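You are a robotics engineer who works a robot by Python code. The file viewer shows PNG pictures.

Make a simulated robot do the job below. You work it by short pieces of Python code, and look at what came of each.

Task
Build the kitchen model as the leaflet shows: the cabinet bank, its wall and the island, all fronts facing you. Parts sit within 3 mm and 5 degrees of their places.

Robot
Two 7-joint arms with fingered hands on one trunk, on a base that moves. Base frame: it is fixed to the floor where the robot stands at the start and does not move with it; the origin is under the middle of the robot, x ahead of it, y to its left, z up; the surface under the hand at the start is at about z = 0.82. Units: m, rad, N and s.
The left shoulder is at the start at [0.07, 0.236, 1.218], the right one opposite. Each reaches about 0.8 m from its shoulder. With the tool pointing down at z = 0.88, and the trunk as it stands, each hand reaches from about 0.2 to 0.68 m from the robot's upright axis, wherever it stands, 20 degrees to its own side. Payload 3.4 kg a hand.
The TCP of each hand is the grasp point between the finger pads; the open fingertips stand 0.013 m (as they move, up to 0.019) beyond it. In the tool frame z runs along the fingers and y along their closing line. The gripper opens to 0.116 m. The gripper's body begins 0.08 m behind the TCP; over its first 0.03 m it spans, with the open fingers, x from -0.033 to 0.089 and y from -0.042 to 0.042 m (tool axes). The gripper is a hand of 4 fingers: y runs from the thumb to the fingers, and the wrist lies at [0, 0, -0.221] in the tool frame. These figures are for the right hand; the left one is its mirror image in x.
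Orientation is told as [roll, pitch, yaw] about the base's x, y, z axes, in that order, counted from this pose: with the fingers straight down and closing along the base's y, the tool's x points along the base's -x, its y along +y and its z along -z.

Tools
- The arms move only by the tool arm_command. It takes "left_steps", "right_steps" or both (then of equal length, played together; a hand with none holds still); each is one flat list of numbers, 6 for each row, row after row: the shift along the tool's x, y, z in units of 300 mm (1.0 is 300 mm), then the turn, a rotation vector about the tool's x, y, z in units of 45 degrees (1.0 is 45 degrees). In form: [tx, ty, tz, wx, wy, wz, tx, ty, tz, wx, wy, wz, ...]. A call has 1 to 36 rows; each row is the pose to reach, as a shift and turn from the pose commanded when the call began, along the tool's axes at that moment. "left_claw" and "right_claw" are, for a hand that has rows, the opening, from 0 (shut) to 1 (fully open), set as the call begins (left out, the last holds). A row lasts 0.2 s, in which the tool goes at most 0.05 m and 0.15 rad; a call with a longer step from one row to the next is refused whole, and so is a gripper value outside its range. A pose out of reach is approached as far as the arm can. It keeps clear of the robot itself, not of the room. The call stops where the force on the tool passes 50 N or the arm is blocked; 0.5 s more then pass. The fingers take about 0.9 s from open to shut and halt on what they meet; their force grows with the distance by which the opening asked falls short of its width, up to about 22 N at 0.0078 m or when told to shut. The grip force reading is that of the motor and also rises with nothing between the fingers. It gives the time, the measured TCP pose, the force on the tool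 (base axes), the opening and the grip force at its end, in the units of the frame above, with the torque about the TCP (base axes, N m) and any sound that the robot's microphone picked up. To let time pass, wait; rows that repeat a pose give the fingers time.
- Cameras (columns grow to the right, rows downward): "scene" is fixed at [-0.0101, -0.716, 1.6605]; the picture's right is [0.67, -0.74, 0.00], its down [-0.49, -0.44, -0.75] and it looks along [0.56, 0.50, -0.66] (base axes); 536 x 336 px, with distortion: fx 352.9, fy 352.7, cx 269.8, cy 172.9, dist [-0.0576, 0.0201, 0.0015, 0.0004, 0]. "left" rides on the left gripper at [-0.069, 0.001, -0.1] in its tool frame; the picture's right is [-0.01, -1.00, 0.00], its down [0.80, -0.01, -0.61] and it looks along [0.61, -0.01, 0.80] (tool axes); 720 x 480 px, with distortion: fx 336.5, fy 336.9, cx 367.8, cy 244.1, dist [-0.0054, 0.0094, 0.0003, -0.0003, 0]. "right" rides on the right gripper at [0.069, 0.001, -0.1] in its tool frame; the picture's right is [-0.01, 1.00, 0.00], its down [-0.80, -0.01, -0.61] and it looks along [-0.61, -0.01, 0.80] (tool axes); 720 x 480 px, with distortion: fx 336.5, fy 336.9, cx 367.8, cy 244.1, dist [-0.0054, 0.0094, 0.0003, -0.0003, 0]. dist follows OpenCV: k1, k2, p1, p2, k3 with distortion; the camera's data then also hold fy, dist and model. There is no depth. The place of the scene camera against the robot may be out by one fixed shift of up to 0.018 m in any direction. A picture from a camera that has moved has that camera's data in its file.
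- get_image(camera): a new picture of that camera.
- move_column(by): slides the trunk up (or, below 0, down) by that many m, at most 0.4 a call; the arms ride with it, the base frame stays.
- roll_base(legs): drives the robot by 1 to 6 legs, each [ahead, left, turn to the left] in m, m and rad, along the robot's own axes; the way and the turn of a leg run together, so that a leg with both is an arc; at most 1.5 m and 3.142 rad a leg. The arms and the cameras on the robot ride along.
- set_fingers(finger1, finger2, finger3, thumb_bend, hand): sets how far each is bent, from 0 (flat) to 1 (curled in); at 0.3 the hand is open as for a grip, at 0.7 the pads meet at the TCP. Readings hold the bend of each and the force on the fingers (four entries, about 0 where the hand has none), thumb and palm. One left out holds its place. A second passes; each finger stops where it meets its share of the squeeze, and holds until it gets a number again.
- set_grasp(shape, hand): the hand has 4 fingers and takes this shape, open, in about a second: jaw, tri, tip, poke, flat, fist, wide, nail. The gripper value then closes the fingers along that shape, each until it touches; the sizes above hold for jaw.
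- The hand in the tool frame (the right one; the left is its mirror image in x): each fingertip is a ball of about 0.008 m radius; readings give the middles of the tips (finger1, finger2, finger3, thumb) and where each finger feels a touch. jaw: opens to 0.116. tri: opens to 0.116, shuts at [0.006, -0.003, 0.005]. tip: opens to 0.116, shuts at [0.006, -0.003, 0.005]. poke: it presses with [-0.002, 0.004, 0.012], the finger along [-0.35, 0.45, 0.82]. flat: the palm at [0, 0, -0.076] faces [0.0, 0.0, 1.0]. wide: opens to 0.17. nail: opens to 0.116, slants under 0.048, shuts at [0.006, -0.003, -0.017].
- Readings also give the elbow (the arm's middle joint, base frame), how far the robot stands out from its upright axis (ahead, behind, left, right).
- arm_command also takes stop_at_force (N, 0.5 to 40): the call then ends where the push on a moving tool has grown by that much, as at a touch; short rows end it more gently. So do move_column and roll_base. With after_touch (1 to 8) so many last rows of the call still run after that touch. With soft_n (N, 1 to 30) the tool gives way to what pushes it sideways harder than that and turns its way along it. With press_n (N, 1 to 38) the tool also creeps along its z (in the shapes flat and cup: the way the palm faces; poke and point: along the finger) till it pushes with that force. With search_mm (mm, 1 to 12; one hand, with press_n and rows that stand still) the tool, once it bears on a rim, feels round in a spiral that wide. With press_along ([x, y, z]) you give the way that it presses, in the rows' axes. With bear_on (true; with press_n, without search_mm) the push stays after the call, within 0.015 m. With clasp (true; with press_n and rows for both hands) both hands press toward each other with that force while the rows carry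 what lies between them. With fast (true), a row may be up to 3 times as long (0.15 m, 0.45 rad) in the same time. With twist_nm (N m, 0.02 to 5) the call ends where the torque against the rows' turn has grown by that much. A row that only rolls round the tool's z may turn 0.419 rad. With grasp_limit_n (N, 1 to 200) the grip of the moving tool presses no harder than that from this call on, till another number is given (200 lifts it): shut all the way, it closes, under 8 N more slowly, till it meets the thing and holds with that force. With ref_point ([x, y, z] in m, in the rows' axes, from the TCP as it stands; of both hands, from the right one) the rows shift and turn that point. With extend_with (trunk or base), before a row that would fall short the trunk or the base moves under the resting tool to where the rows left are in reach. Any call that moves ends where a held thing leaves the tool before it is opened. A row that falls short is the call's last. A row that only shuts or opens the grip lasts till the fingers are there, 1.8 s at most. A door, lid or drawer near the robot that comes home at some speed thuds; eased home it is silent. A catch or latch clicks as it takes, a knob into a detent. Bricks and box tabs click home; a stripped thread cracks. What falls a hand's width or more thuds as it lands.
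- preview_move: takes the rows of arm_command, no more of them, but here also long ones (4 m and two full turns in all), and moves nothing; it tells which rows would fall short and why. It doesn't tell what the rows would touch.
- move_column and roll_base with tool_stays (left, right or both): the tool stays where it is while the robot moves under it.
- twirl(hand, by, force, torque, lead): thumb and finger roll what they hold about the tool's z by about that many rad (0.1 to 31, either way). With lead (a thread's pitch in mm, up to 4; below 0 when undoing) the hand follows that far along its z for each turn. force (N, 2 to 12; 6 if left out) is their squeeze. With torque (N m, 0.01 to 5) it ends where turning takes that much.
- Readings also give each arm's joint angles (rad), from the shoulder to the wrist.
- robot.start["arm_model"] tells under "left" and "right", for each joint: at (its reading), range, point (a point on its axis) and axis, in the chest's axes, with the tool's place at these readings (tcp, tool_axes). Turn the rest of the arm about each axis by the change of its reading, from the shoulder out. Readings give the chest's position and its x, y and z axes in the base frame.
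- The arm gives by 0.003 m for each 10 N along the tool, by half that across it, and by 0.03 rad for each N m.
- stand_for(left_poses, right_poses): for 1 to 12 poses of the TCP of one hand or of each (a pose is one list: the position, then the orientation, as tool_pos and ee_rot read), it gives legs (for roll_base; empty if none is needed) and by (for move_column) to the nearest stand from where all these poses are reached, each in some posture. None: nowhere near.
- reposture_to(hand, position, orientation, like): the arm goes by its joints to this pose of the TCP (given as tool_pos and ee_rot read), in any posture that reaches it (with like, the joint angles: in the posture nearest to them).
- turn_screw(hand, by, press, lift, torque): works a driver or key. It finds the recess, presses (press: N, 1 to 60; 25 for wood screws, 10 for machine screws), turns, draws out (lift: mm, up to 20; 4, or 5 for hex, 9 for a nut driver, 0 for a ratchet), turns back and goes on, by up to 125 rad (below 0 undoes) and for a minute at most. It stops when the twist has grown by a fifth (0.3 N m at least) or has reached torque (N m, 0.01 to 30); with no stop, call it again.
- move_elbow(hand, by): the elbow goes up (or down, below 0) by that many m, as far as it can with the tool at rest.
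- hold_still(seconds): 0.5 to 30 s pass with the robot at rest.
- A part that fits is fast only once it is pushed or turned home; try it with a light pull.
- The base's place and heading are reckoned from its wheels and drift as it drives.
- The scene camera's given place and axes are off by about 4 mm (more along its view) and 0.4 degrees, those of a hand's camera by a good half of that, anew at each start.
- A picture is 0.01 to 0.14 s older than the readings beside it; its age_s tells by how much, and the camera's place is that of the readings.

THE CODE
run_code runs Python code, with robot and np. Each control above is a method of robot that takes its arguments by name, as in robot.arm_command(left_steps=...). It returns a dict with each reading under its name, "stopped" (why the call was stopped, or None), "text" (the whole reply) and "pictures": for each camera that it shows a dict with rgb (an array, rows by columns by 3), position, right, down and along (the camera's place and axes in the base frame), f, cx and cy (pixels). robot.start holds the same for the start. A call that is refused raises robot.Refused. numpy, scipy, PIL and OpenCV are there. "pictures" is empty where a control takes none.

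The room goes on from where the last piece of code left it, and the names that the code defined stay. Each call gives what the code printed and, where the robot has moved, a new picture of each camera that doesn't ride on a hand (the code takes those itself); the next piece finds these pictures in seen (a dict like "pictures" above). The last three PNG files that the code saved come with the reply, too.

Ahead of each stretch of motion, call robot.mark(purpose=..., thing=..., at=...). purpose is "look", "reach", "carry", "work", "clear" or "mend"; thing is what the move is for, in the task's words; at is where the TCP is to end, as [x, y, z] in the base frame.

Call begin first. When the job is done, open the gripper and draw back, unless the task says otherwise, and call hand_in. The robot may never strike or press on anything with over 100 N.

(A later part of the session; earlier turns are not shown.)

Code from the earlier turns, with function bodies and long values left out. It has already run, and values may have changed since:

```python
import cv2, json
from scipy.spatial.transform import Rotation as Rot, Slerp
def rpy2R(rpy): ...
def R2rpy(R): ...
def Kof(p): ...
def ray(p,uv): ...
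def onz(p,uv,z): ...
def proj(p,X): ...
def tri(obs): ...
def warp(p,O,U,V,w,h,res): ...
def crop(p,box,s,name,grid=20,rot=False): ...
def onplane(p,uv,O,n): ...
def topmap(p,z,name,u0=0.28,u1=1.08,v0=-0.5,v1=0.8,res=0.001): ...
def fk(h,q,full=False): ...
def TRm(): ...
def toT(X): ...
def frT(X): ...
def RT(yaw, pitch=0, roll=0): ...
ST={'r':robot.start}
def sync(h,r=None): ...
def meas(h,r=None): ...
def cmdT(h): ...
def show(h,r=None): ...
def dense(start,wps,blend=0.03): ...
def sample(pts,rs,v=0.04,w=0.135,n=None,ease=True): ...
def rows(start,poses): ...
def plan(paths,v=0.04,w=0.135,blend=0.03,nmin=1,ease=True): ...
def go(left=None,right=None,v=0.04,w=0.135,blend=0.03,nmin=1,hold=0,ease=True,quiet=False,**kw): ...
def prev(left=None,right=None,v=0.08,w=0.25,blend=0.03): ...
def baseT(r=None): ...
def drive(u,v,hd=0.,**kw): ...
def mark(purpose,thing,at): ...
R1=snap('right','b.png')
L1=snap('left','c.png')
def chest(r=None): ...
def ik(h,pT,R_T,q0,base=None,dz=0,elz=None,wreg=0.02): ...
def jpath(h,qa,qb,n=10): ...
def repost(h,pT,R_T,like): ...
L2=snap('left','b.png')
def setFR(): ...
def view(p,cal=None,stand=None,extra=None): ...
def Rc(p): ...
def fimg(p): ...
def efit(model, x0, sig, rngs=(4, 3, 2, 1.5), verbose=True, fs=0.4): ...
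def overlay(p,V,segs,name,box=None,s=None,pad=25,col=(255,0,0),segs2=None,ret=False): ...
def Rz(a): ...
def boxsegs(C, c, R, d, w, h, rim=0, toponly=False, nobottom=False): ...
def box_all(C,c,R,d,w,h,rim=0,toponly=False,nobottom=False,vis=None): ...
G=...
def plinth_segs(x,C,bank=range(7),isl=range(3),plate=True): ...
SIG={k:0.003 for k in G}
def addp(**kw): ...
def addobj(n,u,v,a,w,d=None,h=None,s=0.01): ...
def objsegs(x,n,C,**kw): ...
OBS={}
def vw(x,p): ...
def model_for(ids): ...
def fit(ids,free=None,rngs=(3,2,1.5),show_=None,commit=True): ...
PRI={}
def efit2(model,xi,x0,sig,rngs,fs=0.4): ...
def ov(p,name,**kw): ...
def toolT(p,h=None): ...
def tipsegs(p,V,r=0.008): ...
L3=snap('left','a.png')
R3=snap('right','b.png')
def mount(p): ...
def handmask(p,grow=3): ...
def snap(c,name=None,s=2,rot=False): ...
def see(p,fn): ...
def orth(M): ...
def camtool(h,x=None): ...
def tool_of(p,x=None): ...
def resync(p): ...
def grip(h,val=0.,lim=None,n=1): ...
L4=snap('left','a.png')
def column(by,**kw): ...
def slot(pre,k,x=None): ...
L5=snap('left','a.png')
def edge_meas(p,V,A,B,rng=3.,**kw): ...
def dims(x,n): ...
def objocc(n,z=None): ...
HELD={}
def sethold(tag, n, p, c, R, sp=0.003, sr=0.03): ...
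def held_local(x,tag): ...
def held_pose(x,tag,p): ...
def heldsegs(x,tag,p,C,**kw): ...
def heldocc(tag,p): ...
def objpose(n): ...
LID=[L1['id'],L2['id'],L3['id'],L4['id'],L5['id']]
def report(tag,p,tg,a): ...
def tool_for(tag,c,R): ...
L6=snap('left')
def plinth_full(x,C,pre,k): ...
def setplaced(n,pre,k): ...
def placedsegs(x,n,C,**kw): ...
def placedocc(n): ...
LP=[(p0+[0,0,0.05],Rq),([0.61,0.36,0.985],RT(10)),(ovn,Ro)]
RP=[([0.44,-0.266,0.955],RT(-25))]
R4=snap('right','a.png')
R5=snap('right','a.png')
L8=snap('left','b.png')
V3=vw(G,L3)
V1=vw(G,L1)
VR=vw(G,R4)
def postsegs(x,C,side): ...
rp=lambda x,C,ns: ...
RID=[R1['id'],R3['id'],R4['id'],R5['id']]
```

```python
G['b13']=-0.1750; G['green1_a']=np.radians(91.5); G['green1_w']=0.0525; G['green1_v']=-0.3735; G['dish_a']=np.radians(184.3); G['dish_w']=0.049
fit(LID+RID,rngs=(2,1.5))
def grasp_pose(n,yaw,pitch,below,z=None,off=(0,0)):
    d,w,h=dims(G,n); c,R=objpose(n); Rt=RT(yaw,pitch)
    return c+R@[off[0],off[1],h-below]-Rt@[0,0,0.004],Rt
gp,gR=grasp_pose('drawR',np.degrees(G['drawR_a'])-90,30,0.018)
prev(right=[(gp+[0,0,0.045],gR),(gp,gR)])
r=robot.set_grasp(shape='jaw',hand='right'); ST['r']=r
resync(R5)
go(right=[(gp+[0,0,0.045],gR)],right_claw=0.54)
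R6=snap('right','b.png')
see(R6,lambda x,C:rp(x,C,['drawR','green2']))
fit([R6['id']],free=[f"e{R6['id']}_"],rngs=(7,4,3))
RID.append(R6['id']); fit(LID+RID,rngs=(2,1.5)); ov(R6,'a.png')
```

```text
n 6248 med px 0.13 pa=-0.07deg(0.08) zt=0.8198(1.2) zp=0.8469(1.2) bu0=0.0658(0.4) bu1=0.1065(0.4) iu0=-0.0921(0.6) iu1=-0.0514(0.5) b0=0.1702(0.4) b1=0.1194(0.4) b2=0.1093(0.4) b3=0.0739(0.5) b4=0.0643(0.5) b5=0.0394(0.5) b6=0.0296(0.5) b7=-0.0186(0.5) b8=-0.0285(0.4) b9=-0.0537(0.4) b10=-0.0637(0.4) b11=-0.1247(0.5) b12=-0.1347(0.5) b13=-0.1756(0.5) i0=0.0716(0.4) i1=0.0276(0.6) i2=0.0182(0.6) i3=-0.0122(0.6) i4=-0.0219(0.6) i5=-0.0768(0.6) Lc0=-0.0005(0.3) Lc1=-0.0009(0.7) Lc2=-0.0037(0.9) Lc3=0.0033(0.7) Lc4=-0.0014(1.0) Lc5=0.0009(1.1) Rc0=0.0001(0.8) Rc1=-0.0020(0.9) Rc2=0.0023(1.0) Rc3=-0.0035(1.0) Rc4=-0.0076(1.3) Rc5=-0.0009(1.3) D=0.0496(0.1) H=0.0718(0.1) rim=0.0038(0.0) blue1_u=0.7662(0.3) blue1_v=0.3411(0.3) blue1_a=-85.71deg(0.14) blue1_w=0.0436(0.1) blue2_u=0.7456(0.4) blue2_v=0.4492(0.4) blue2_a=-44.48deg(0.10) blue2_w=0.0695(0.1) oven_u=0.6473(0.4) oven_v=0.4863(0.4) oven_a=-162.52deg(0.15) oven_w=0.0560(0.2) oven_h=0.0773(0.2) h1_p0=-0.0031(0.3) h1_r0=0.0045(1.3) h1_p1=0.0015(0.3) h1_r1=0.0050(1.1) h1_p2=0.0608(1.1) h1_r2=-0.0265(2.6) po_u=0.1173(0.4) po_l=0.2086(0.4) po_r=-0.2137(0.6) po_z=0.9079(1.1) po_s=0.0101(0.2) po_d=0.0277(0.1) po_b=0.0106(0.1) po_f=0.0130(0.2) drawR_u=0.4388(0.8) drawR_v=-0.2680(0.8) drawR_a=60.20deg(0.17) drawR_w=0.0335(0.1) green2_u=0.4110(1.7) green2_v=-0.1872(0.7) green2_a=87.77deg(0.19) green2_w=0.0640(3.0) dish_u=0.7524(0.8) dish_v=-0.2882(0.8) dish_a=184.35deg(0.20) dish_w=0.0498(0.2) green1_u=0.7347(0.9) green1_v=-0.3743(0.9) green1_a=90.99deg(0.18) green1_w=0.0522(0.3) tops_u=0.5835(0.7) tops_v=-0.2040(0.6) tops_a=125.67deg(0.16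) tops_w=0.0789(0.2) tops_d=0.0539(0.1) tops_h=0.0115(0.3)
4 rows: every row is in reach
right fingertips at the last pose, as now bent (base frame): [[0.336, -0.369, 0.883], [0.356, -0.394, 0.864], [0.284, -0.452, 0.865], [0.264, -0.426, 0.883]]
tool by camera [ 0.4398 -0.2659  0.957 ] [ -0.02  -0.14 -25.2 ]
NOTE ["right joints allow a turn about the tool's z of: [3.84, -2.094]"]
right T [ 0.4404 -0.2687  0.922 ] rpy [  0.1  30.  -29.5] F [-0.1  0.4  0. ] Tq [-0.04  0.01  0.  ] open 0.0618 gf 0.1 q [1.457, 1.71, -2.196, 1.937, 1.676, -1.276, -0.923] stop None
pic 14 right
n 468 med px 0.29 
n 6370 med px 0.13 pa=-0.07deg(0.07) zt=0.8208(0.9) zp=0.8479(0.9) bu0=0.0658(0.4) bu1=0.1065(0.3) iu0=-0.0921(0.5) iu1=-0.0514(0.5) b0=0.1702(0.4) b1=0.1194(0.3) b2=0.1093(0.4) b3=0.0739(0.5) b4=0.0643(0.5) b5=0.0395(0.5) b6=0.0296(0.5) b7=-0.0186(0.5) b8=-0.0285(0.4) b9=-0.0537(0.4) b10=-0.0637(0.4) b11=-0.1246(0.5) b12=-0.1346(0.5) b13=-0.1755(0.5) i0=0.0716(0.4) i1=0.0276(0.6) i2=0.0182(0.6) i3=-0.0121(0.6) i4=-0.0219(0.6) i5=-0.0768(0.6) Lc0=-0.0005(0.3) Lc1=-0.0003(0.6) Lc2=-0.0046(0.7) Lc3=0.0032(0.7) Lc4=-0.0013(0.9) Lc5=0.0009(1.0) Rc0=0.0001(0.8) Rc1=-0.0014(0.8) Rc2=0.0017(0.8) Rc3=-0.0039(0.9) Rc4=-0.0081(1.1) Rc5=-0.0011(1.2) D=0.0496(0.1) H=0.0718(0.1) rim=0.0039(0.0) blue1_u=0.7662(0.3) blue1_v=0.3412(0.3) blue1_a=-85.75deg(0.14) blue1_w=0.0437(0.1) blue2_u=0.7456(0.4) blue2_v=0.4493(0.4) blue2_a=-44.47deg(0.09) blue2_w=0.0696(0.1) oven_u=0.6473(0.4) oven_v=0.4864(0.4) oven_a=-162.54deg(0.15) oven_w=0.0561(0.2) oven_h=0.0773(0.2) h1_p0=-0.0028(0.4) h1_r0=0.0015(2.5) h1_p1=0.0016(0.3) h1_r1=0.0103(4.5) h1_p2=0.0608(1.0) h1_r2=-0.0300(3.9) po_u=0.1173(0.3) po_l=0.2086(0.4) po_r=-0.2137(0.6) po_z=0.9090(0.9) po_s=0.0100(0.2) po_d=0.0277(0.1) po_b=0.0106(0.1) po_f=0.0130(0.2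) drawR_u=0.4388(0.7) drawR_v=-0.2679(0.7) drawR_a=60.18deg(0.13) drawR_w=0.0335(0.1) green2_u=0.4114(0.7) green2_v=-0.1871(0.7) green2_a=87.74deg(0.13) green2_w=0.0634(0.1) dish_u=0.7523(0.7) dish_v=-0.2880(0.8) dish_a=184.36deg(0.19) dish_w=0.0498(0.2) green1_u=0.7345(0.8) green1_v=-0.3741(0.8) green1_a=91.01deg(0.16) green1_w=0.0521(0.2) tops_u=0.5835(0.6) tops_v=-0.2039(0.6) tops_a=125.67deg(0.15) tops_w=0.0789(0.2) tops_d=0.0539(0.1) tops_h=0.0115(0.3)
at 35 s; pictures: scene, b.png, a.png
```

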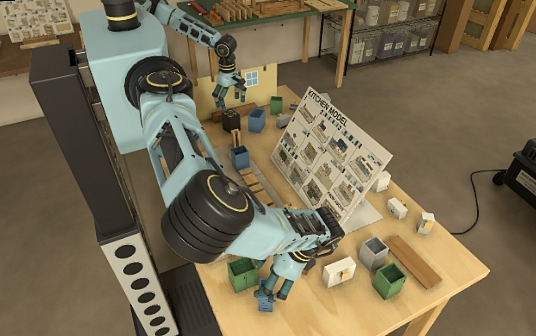

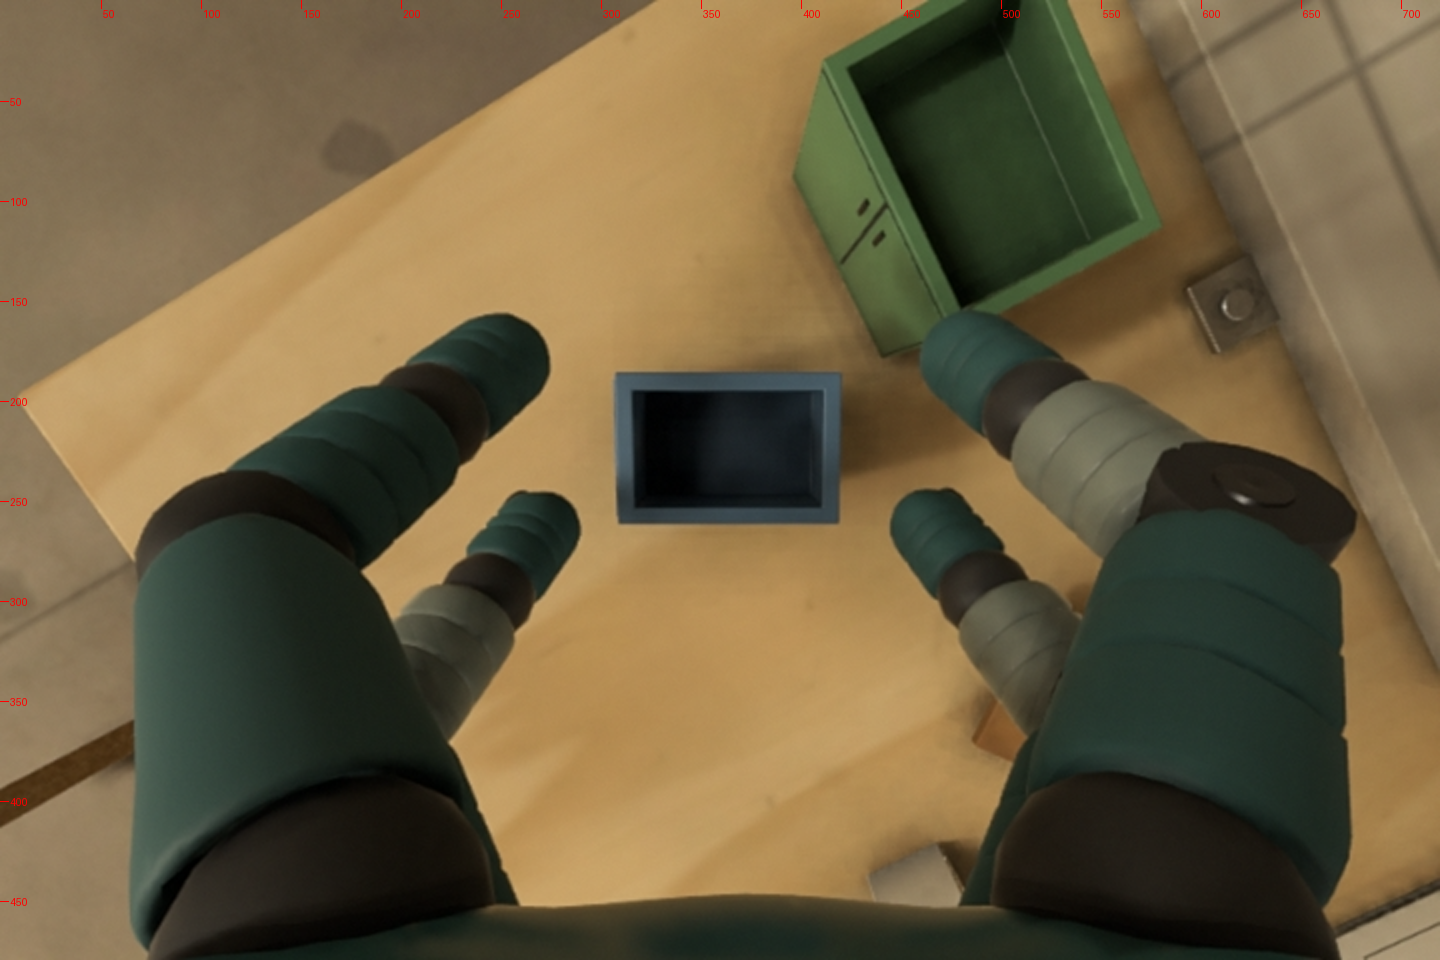

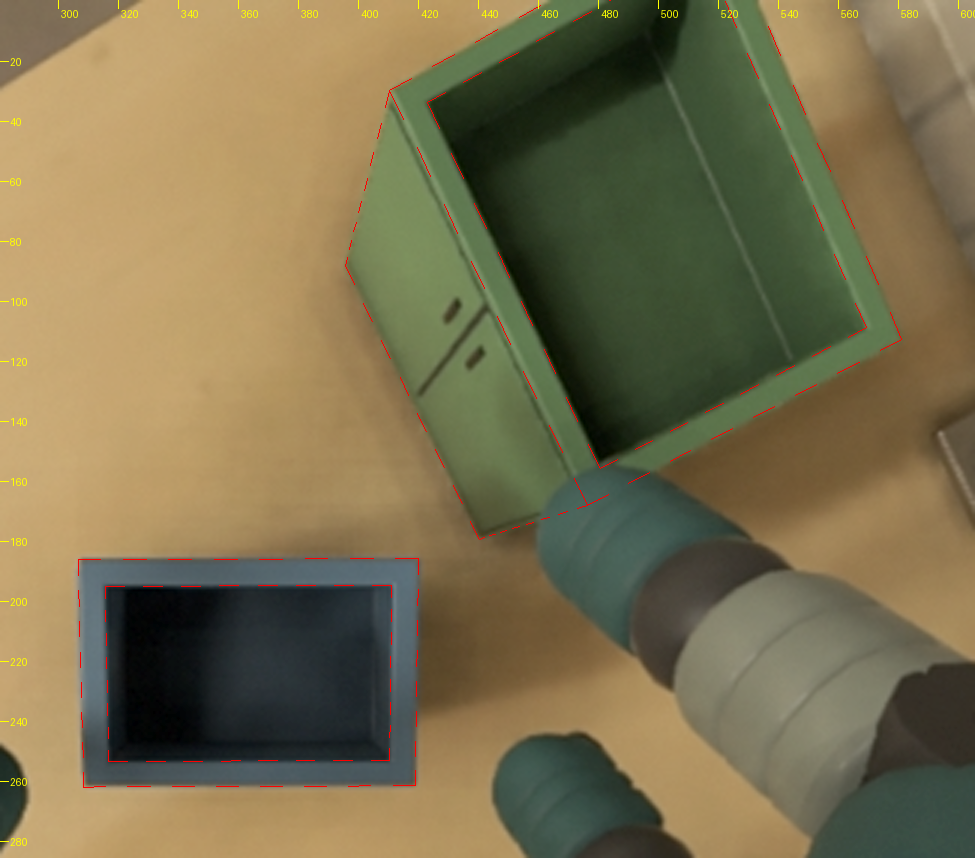

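```python
import io,contextlib
def qfit(*a,keys=None,**k):
    b=io.StringIO()
    with contextlib.redirect_stdout(b): o=fit(*a,**k)
    t=b.getvalue().split(); print(' '.join(t[:5]+[w for w in t[5:] if keys and any(w.startswith(q) for q in keys)])); return o
resync(R6)
gp,gR=grasp_pose('drawR',np.degrees(G['drawR_a'])-90,30,0.018)
go(right=[(gp+[0,0,0.03],gR),(gp,gR)],v=0.02,blend=0.005)
grip('right',0.,11)
R7=snap('right','b.png')
sethold('h2','drawR',R7,*objpose('drawR'))
see(R7,lambda x,C:heldsegs(x,'h2',R7,C)+rp(x,C,['green2'])); R7['occ']=lambda:[heldocc('h2',R7)]
qfit([R7['id']],free=['h2',f"e{R7['id']}_"],rngs=(8,5,3,2),keys=['h2'])
report('h2',R7,objpose('drawR')[0],G['drawR_a']); ov(R7,'a.png')
```

```text
tool by camera [ 0.44   -0.2682  0.9224] [  0.    30.07 -29.63]
NOTE ["right joints allow a turn about the tool's z of: [3.84, -1.92]"]
right T [ 0.4417 -0.2687  0.8773] rpy [ -0.2  30.2 -30. ] F [0.  0.2 0.4] Tq [ 0.02 -0.01 -0.04] open 0.0618 gf 0.1 q [1.377, 1.557, -2.271, 1.801, 1.745, -1.103, -0.96] stop None
right T [ 0.4417 -0.2686  0.8772] rpy [ -0.2  30.1 -30. ] F [-0.2  0.9 -0.8] Tq [-0.04 -0.01 -0.03] open 0.0447 gf 11.4 q [1.377, 1.559, -2.271, 1.803, 1.744, -1.101, -0.96] stop None
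tips [[0.0199, 0.0312, 0.0051], [-0.0189, 0.0299, 0.0051], [-0.0184, -0.0304, 0.0054], [0.0197, -0.03, 0.0041]] ff [8.7, 8.3, 7.8, 0.0, 9.0, 0.0]
['right_touch: [[0.0184, 0.0261, 0.0048], [-0.0182, 0.0247, 0.0051], [-0.0169, -0.0251, 0.005], [0.0173, -0.0241, 0.0037]]']
pic 15 right
n 226 med px 0.2 h2_p0=-0.0253(1.2) h2_r0=-0.0056(16.0) h2_p1=0.0013(1.3) h2_r1=0.0063(20.8) h2_p2=0.0509(0.8) h2_r2=0.0253(12.3)
part bottom [ 0.4385 -0.267   0.8215] minus target [-0.3  0.9  0.7] rot [ 0.33  0.39 -1.46]
at 38 s; pictures: scene, b.png, a.png
```

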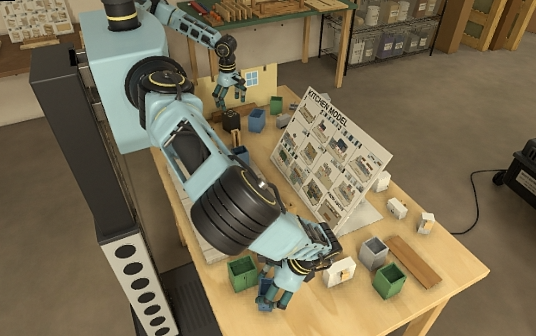

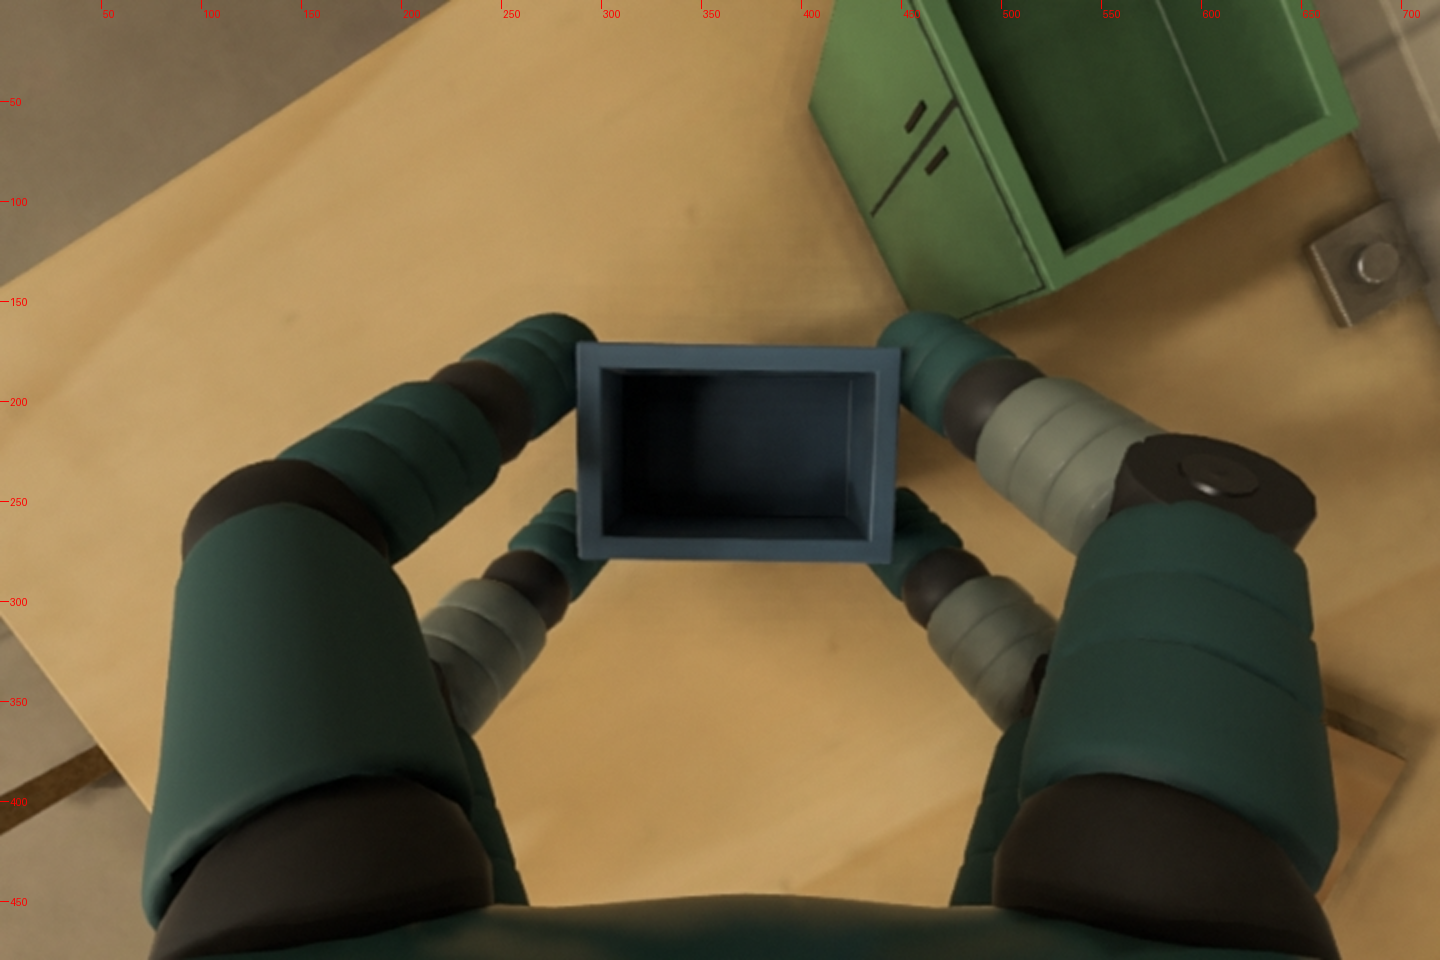

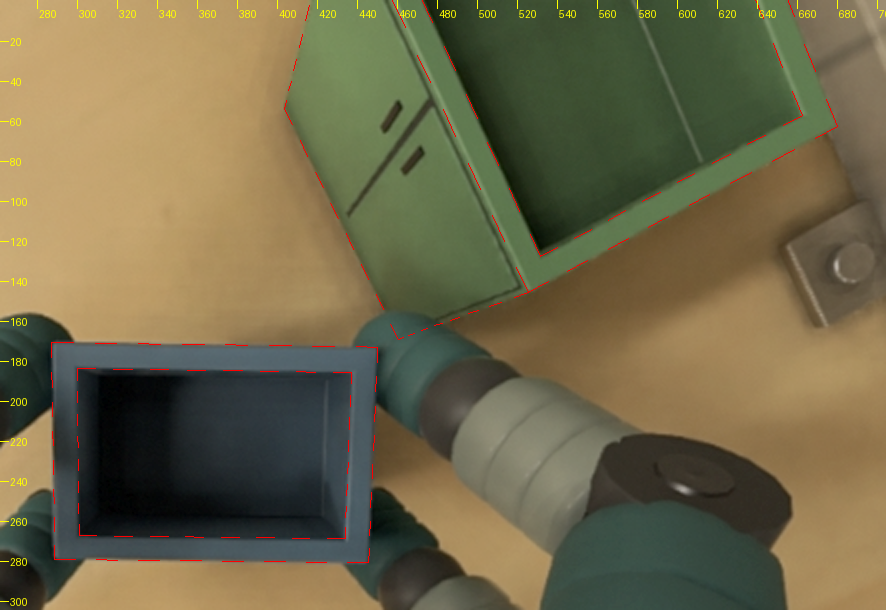

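```python
def fit(ids,free=None,rngs=(3,2,1.5),commit=True):
    m=model_for(ids)
    class Tr(dict):
        used=set()
        def __getitem__(s,k): Tr.used.add(k); return dict.__getitem__(s,k)
        def get(s,k,d=None):
            if k in s: Tr.used.add(k)
            return dict.get(s,k,d)
    m(Tr(G))
    sig={k:SIG[k] for k in SIG if k in Tr.used and (free is None or any(k.startswith(f) for f in free))}
    x0=dict(G)
    for k in sig:
        if k in PRI: x0[k]=PRI[k]
        elif k[0]=='e' and k[1].isdigit() or k[:2] in('Lc','Rc'): x0[k]=0.
    out=efit2(m,G,x0,sig,rngs)
    if commit: G.update(out)
    return out
def sethold(tag,n,p,c,R,sp=0.003,st=0.006,sr=0.04):
    t,Rt=tool_of(p); l=Rt.T@(np.array(c)-t); HELD[tag]=(n,Rt.T@R)
    for i in range(3): addp(**{f'{tag}_p{i}':(l[i],sp),f'{tag}_r{i}':(0.,st if i<2 else sr)}); PRI[f'{tag}_r{i}']=0.
def held_local(x,tag):
    n,Rl=HELD[tag]
    return np.array([x[f'{tag}_p{i}'] for i in range(3)]),Rl@Rot.from_rotvec([x[f'{tag}_r{i}'] for i in range(3)]).as_matrix()
for i,v in enumerate(HELD['h1'][1].T@np.array([G[f'h1_r{i}'] for i in range(3)])): G[f'h1_r{i}']=v
def carve(p,tag):
    handmask(p); c,R,hf=heldocc(tag,p); V=vw(G,p)
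    q=proj(V,[c+R@(hf*[a,b,d]) for a in (1,-1) for b in (1,-1) for d in (1,-1)])
    m=np.zeros(p['mask'].shape,np.uint8); cv2.fillConvexPoly(m,cv2.convexHull(np.clip(q,-3000,3000).astype(np.int32)),1)
    m=cv2.dilate(m,np.ones((9,9),np.uint8)); m[418:]=0
    p['mask']&=~(m>0)
for p in (L4,L5,L6): carve(p,'h1')
qfit([L4['id'],L5['id'],L6['id']],free=['h1'],rngs=(5,3,2),keys=['h1'])
def eid(p): return f"e{p['id']}_"
def measure_grasp(tag,n,p,bg,occ=None):
    see(p,bg); p['occ']=lambda:[objocc(n)]+(occ() if occ else [])
    qfit([p['id']],free=[eid(p)],rngs=(5,3,2))
    sethold(tag,n,p,*objpose(n)); carve(p,tag)
    OBS[p['id']]=(p,lambda x,C:heldsegs(x,tag,p,C)+bg(x,C)); p['occ']=lambda:[heldocc(tag,p)]+(occ() if occ else [])
    qfit([p['id']],free=[tag+'_'],rngs=(8,5,3,2,1.5),keys=[tag])
    report(tag,p,objpose(n)[0],G[n+'_a'])
measure_grasp('h2','drawR',R7,lambda x,C:rp(x,C,['green2']))
resync(R7)
tg=slot('b',2)+[0,0,G['zp']]; Rp_=Rz(G['pa'])
p0,Rq=cmdT('right'); pe,Re=tool_for('h2',tg+[0,0,0.012],Rp_)
path=[(p0+[0,0,0.105],Rq),(np.array([0.53,-0.08,1.0]),RT(-65,30)),(pe+[0,-0.03,0.06],Re),(pe+[0,-0.003,0],Re)]
print(pe); prev(right=path)
```

```text
n 1737 med px 0.19 h1_p0=-0.0031(0.0) h1_r0=-0.0072(0.7) h1_p1=0.0016(0.1) h1_r1=-0.0031(1.0) h1_p2=0.0596(0.0) h1_r2=0.0238(1.3)
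n 165 med px 0.23
n 295 med px 0.27 h2_p0=-0.0256(0.4) h2_r0=0.0014(5.8) h2_p1=0.0006(0.4) h2_r1=-0.0010(5.7) h2_p2=0.0505(0.2) h2_r2=-0.0151(2.8)
part bottom [ 0.4385 -0.2677  0.8217] minus target [-0.2  0.2  0.8] rot [ 0.08 -0.05 -0.87]
tool by camera [ 0.4411 -0.2698  0.8782] [ -0.17  30.08 -30.23]
[0.5808 0.1887 0.9164]
9 rows: every row is in reach
right fingertips at the last pose, as now bent (base frame): [[0.643, -0.033, 0.921], [0.63, -0.063, 0.902], [0.574, -0.042, 0.902], [0.586, -0.012, 0.922]]
at 38 s; pictures: scene
```

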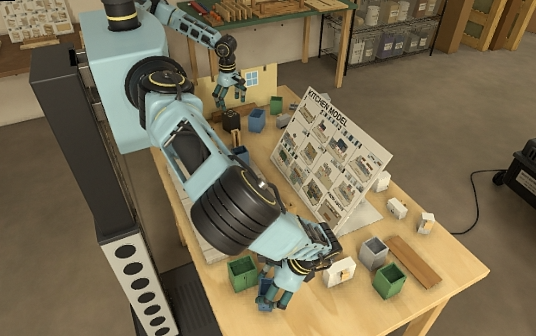

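```python
mark('carry','blue drawer unit',tool_for('h2',tg-[0,0,0.009],Rp_)[0])
go(right=path,blend=0.025,hold=1)
R8=snap('right','b.png')
def measure_hover(tag,p,bg,occ=None,refit=True):
    carve(p,tag); see(p,lambda x,C:heldsegs(x,tag,p,C)); p['occ']=lambda:[heldocc(tag,p)]+(occ() if occ else [])
    if refit: qfit([p['id']],free=[tag+'_'],rngs=(4,2,1.5),keys=[tag])
    OBS[p['id']]=(p,lambda x,C:heldsegs(x,tag,p,C)+bg(x,C))
    qfit([p['id']],free=[eid(p)],rngs=(6,4,2,1.5)); print('e',[round(float(G[eid(p)+str(k)]),4) for k in range(6)])
measure_hover('h2',R8,lambda x,C:plinth_segs(x,C,[0,3,4,5,6],[0,1,2])+postsegs(x,C,'l'),lambda:[placedocc('blue1')])
report('h2',R8,tg,G['pa'])
V=vw(G,R8); overlay(R8,V,OBS[R8['id']][1](G,V['position']),'a.png',box=(0,0,720,480),segs2=placedsegs(G,'blue1',V['position']))
```

```text
NOTE ["right joints allow a turn about the tool's z of: [2.443, -5.934]"]
right T [0.5798 0.1858 0.9185] rpy [ -0.1  30.3 -89.2] F [-0.3 -4.1  4.2] Tq [0.14 0.06 0.11] open 0.0306 gf 10.8 q [1.171, 0.52, -1.892, 1.941, 1.044, -0.717, 1.55] stop None
pic 16 right
Traceback (most recent call last):
  File "code31", line 5, in qfit
    with contextlib.redirect_stdout(b): o=fit(*a,**k)
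                                          ~~~^^^^^^^^
  File "code32", line 16, in fit
    out=efit2(m,G,x0,sig,rngs)
  File "code15", line 73, in efit2
    e0=raw(z); J=np.zeros((len(e0),len(z)))
  File "code15", line 72, in raw
    return np.concatenate(o)
           ~~~~~~~~~~~~~~^^^
ValueError: need at least one array to concatenate
at 42 s; pictures: scene, b.png
```

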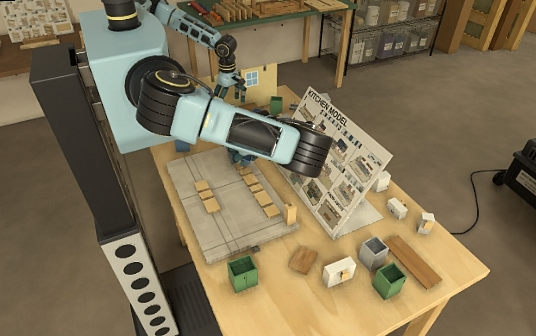

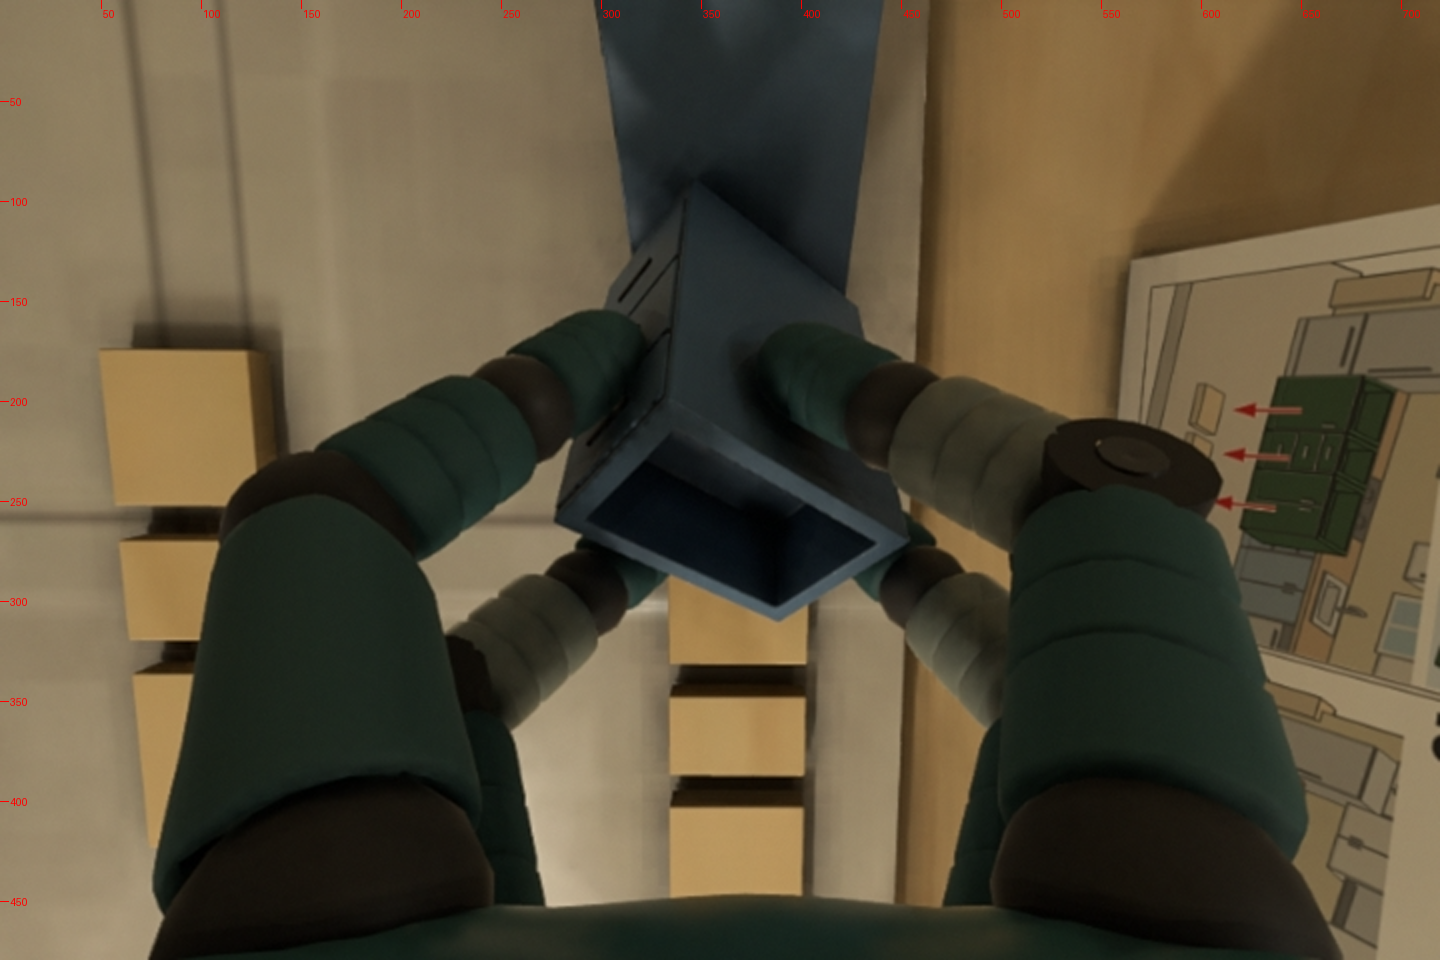

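```python
def pnp(p,obj,uv,R0_=None):
    V=vw(G,p); obj=np.array(obj,float); uv=np.array(uv,float)
    ok,rv,tv=cv2.solvePnP(obj,uv,Kof(p),np.array(p['dist'],float),flags=cv2.SOLVEPNP_SQPNP)
    rv,tv=cv2.solvePnPRefineLM(obj,uv,Kof(p),np.array(p['dist'],float),rv,tv)
    R=V['M'].T@Rot.from_rotvec(rv.ravel()).as_matrix(); c=V['position']+V['M'].T@tv.ravel()
    print('res',(proj(V,obj@R.T+c)-uv).round(1).tolist()); return c,R
d,w,h=dims(G,'drawR')
c,R=pnp(R8,[[-d/2,w/2,h],[-d/2,-w/2,h],[d/2,-w/2,h],[d/2,w/2,h],[-d/2,w/2,0],[d/2,w/2,0]],[[333,199],[277,260],[388,310],[454,269],[347,90],[428,152]])
print(c,np.degrees(Rot.from_matrix(R).as_euler('xyz')),R[:,2])
t,Rt=tool_of(R8); print('in tool',Rt.T@(c-t),Rt.T@R)
print('tips in part',[(R.T@(t+Rt@np.array(f)-c)).round(4) for f in ST['r']['right_fingertips']],ST['r']['right_finger forces'],ST['r'].get('right_touch'))
print('bottom corners',[(c+R@[a*d/2,b*w/2,0]).round(4) for a in (1,-1) for b in (1,-1)])
V=vw(G,R8); overlay(R8,V,box_all(V['position'],c,R,d,w,h,0.004),'a.png',box=(200,0,520,480),segs2=placedsegs(G,'blue1',V['position']))
```

```text
res [[0.2, 0.1], [-0.1, -0.1], [1.0, -0.3], [-0.9, 0.1], [-0.9, -0.9], [0.7, 1.3]]
[0.5778 0.2216 0.8721] [ 33.8894  23.4852 -30.9299] [-0.0028 -0.6483  0.7614]
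in tool [0.0075 0.0018 0.0596] [[-0.6146  0.7685 -0.1779]
 [ 0.7823  0.6227 -0.013 ]
 [ 0.1008 -0.1472 -0.984 ]]
tips in part [array([-0.0054,  0.023 ,  0.0562]), array([0.0287, 0.0029, 0.0584]), array([-0.0033, -0.0225,  0.0613]), array([-0.0322,  0.0032,  0.0535])] [3.4, 11.7, 5.2, 0.0, 12.6, 0.0] [[0.014, 0.0069, 0.0011], [-0.015, 0.0208, 0.0038], [-0.0134, -0.0134, 0.002], [0.016, -0.0177, 0.004]]
bottom corners [array([0.6077, 0.2199, 0.8708]), array([0.587 , 0.1999, 0.8537]), array([0.5687, 0.2433, 0.8906]), array([0.548 , 0.2233, 0.8734])]
at 42 s; pictures: a.png
```

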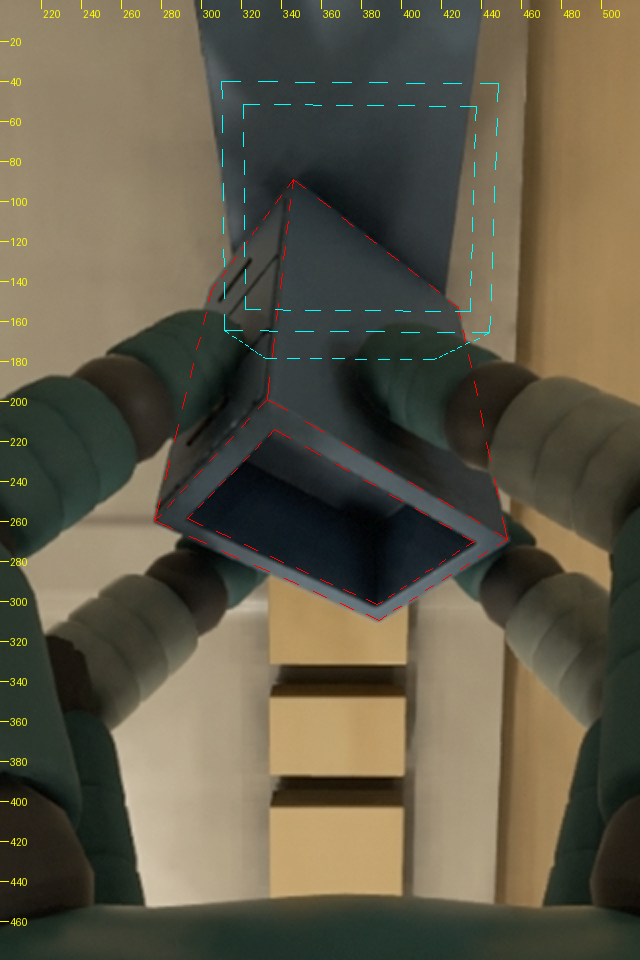

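```python
V=vw(G,R8); s=slot('b',1)
A=onplane(V,[[297.5,3],[306,62],[315.5,122]],s-[0.0248,0,0],np.array([1.,0,0])); B=onplane(V,[[441,3],[432,75],[423.5,140]],s+[0.0248,0,0],np.array([1.,0,0]))
print(A,B,V['position'])
crop(R8,(270,0,470,200),6,'a.png')
S2=snap('scene'); crop(S2,(190,110,290,190),12,'b.png')
L9=snap('left','c.png')
```

```text
[[0.5564 0.2558 0.929 ]
 [0.5564 0.244  0.9161]
 [0.5564 0.2286 0.8961]] [[0.606  0.2727 0.8986]
 [0.606  0.2517 0.8835]
 [0.606  0.2274 0.8644]] [0.578  0.1957 1.0392]
pic 17 scene
pic 18 left
at 42 s; pictures: a.png, b.png, c.png
```

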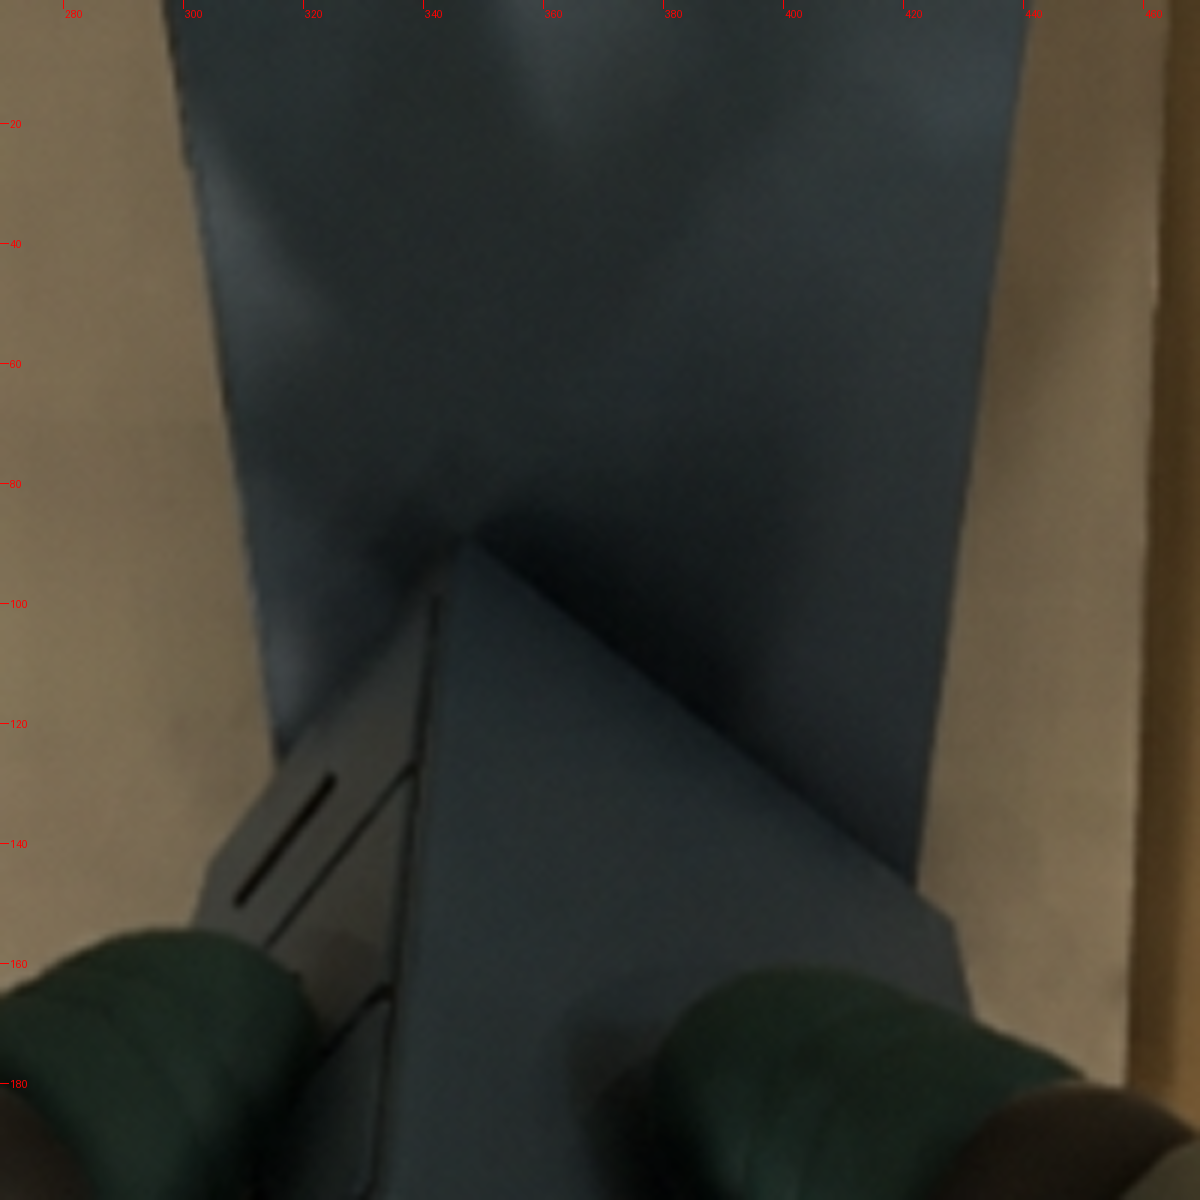

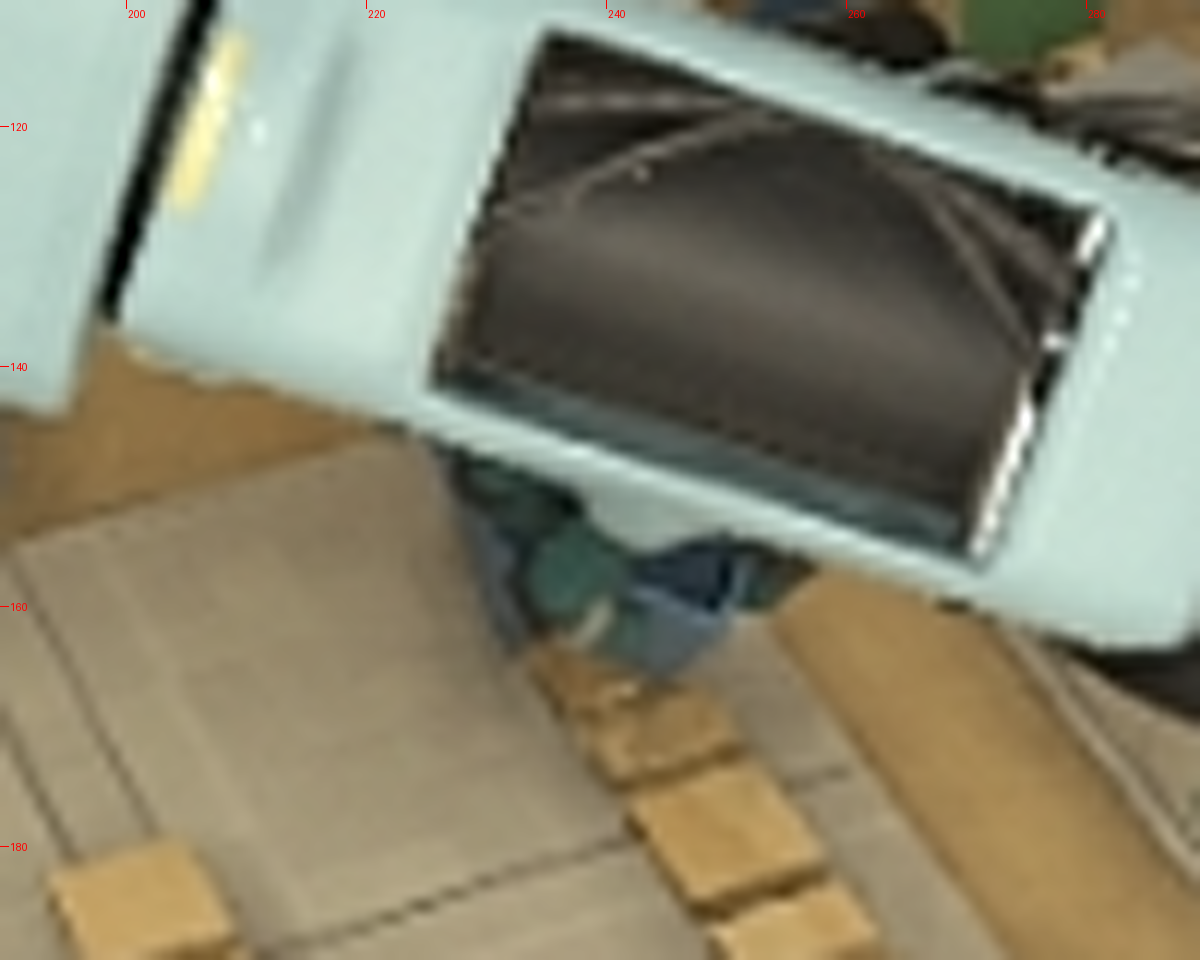

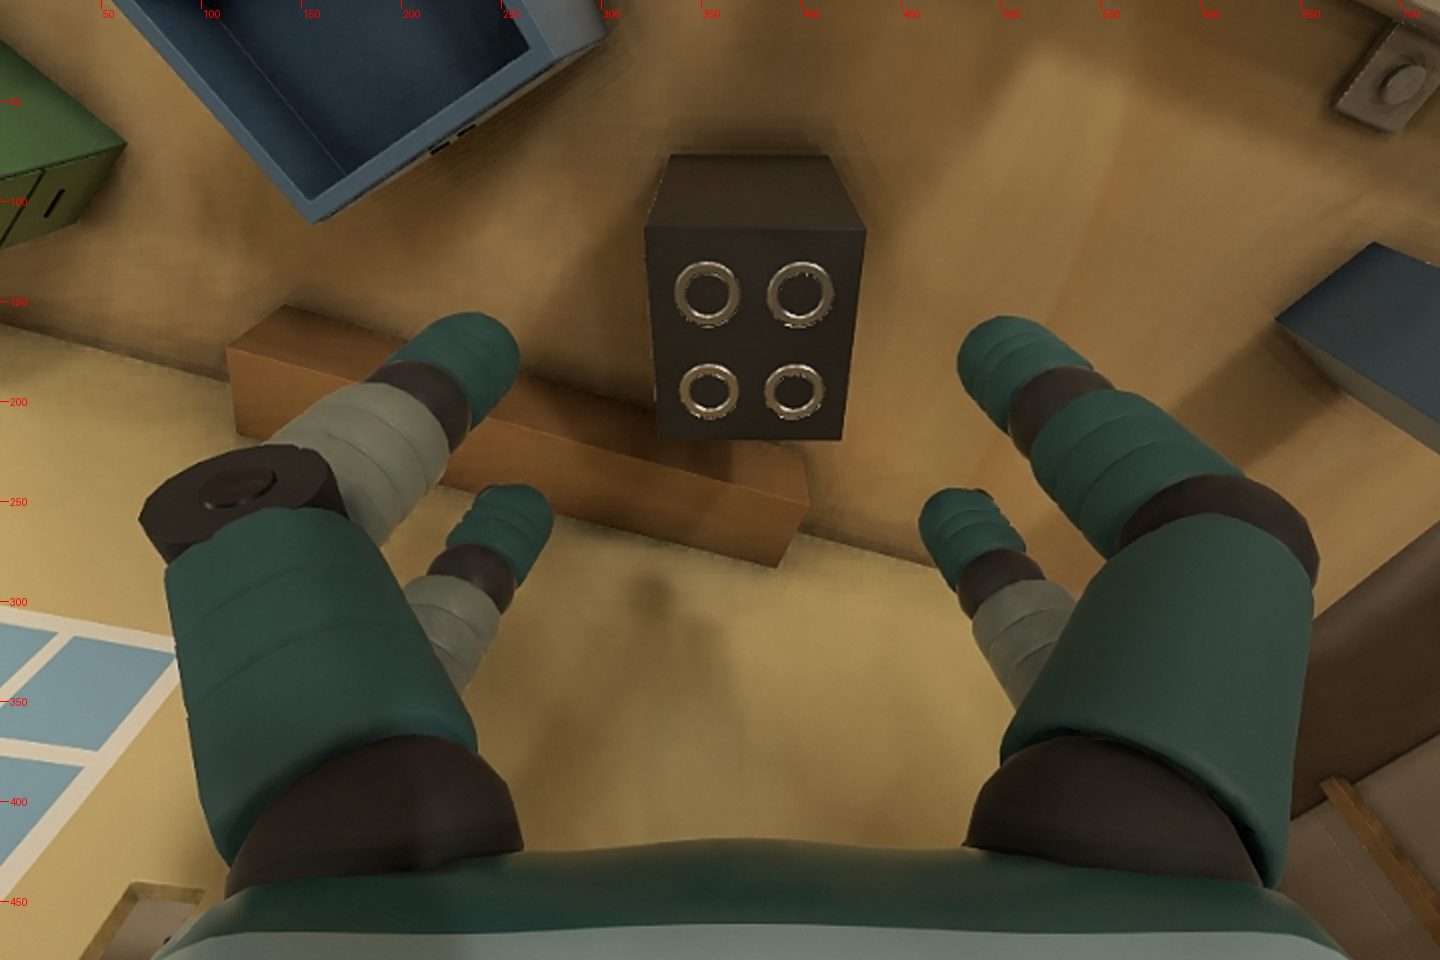

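```python
sethold('h3','drawR',R8,c,R,st=0.03); 
sync('right'); p0,Rq=cmdT('right')
mark('mend','blue drawer unit',p0+[0,-0.045,0.03])
go(right=[(p0+[0,-0.012,0.008],Rq),(p0+[0,-0.045,0.03],Rq)],v=0.008,blend=0.005,hold=2)
R9=snap('right','a.png'); print(ST['r']['right_finger forces'])
```

```text
NOTE ["right joints allow a turn about the tool's z of: [2.618, -5.411]"]
right T [0.5796 0.1399 0.9477] rpy [  0.   30.  -89.4] F [ 0.7 -0.9  0.9] Tq [-0.02  0.    0.01] open 0.0302 gf 11.3 q [1.257, 0.703, -1.909, 2.098, 1.114, -0.726, 1.482] stop None
pic 19 right
[3.0, 11.0, 6.7, 0.0, 11.9, 0.0]
at 45 s; pictures: scene, a.png
```

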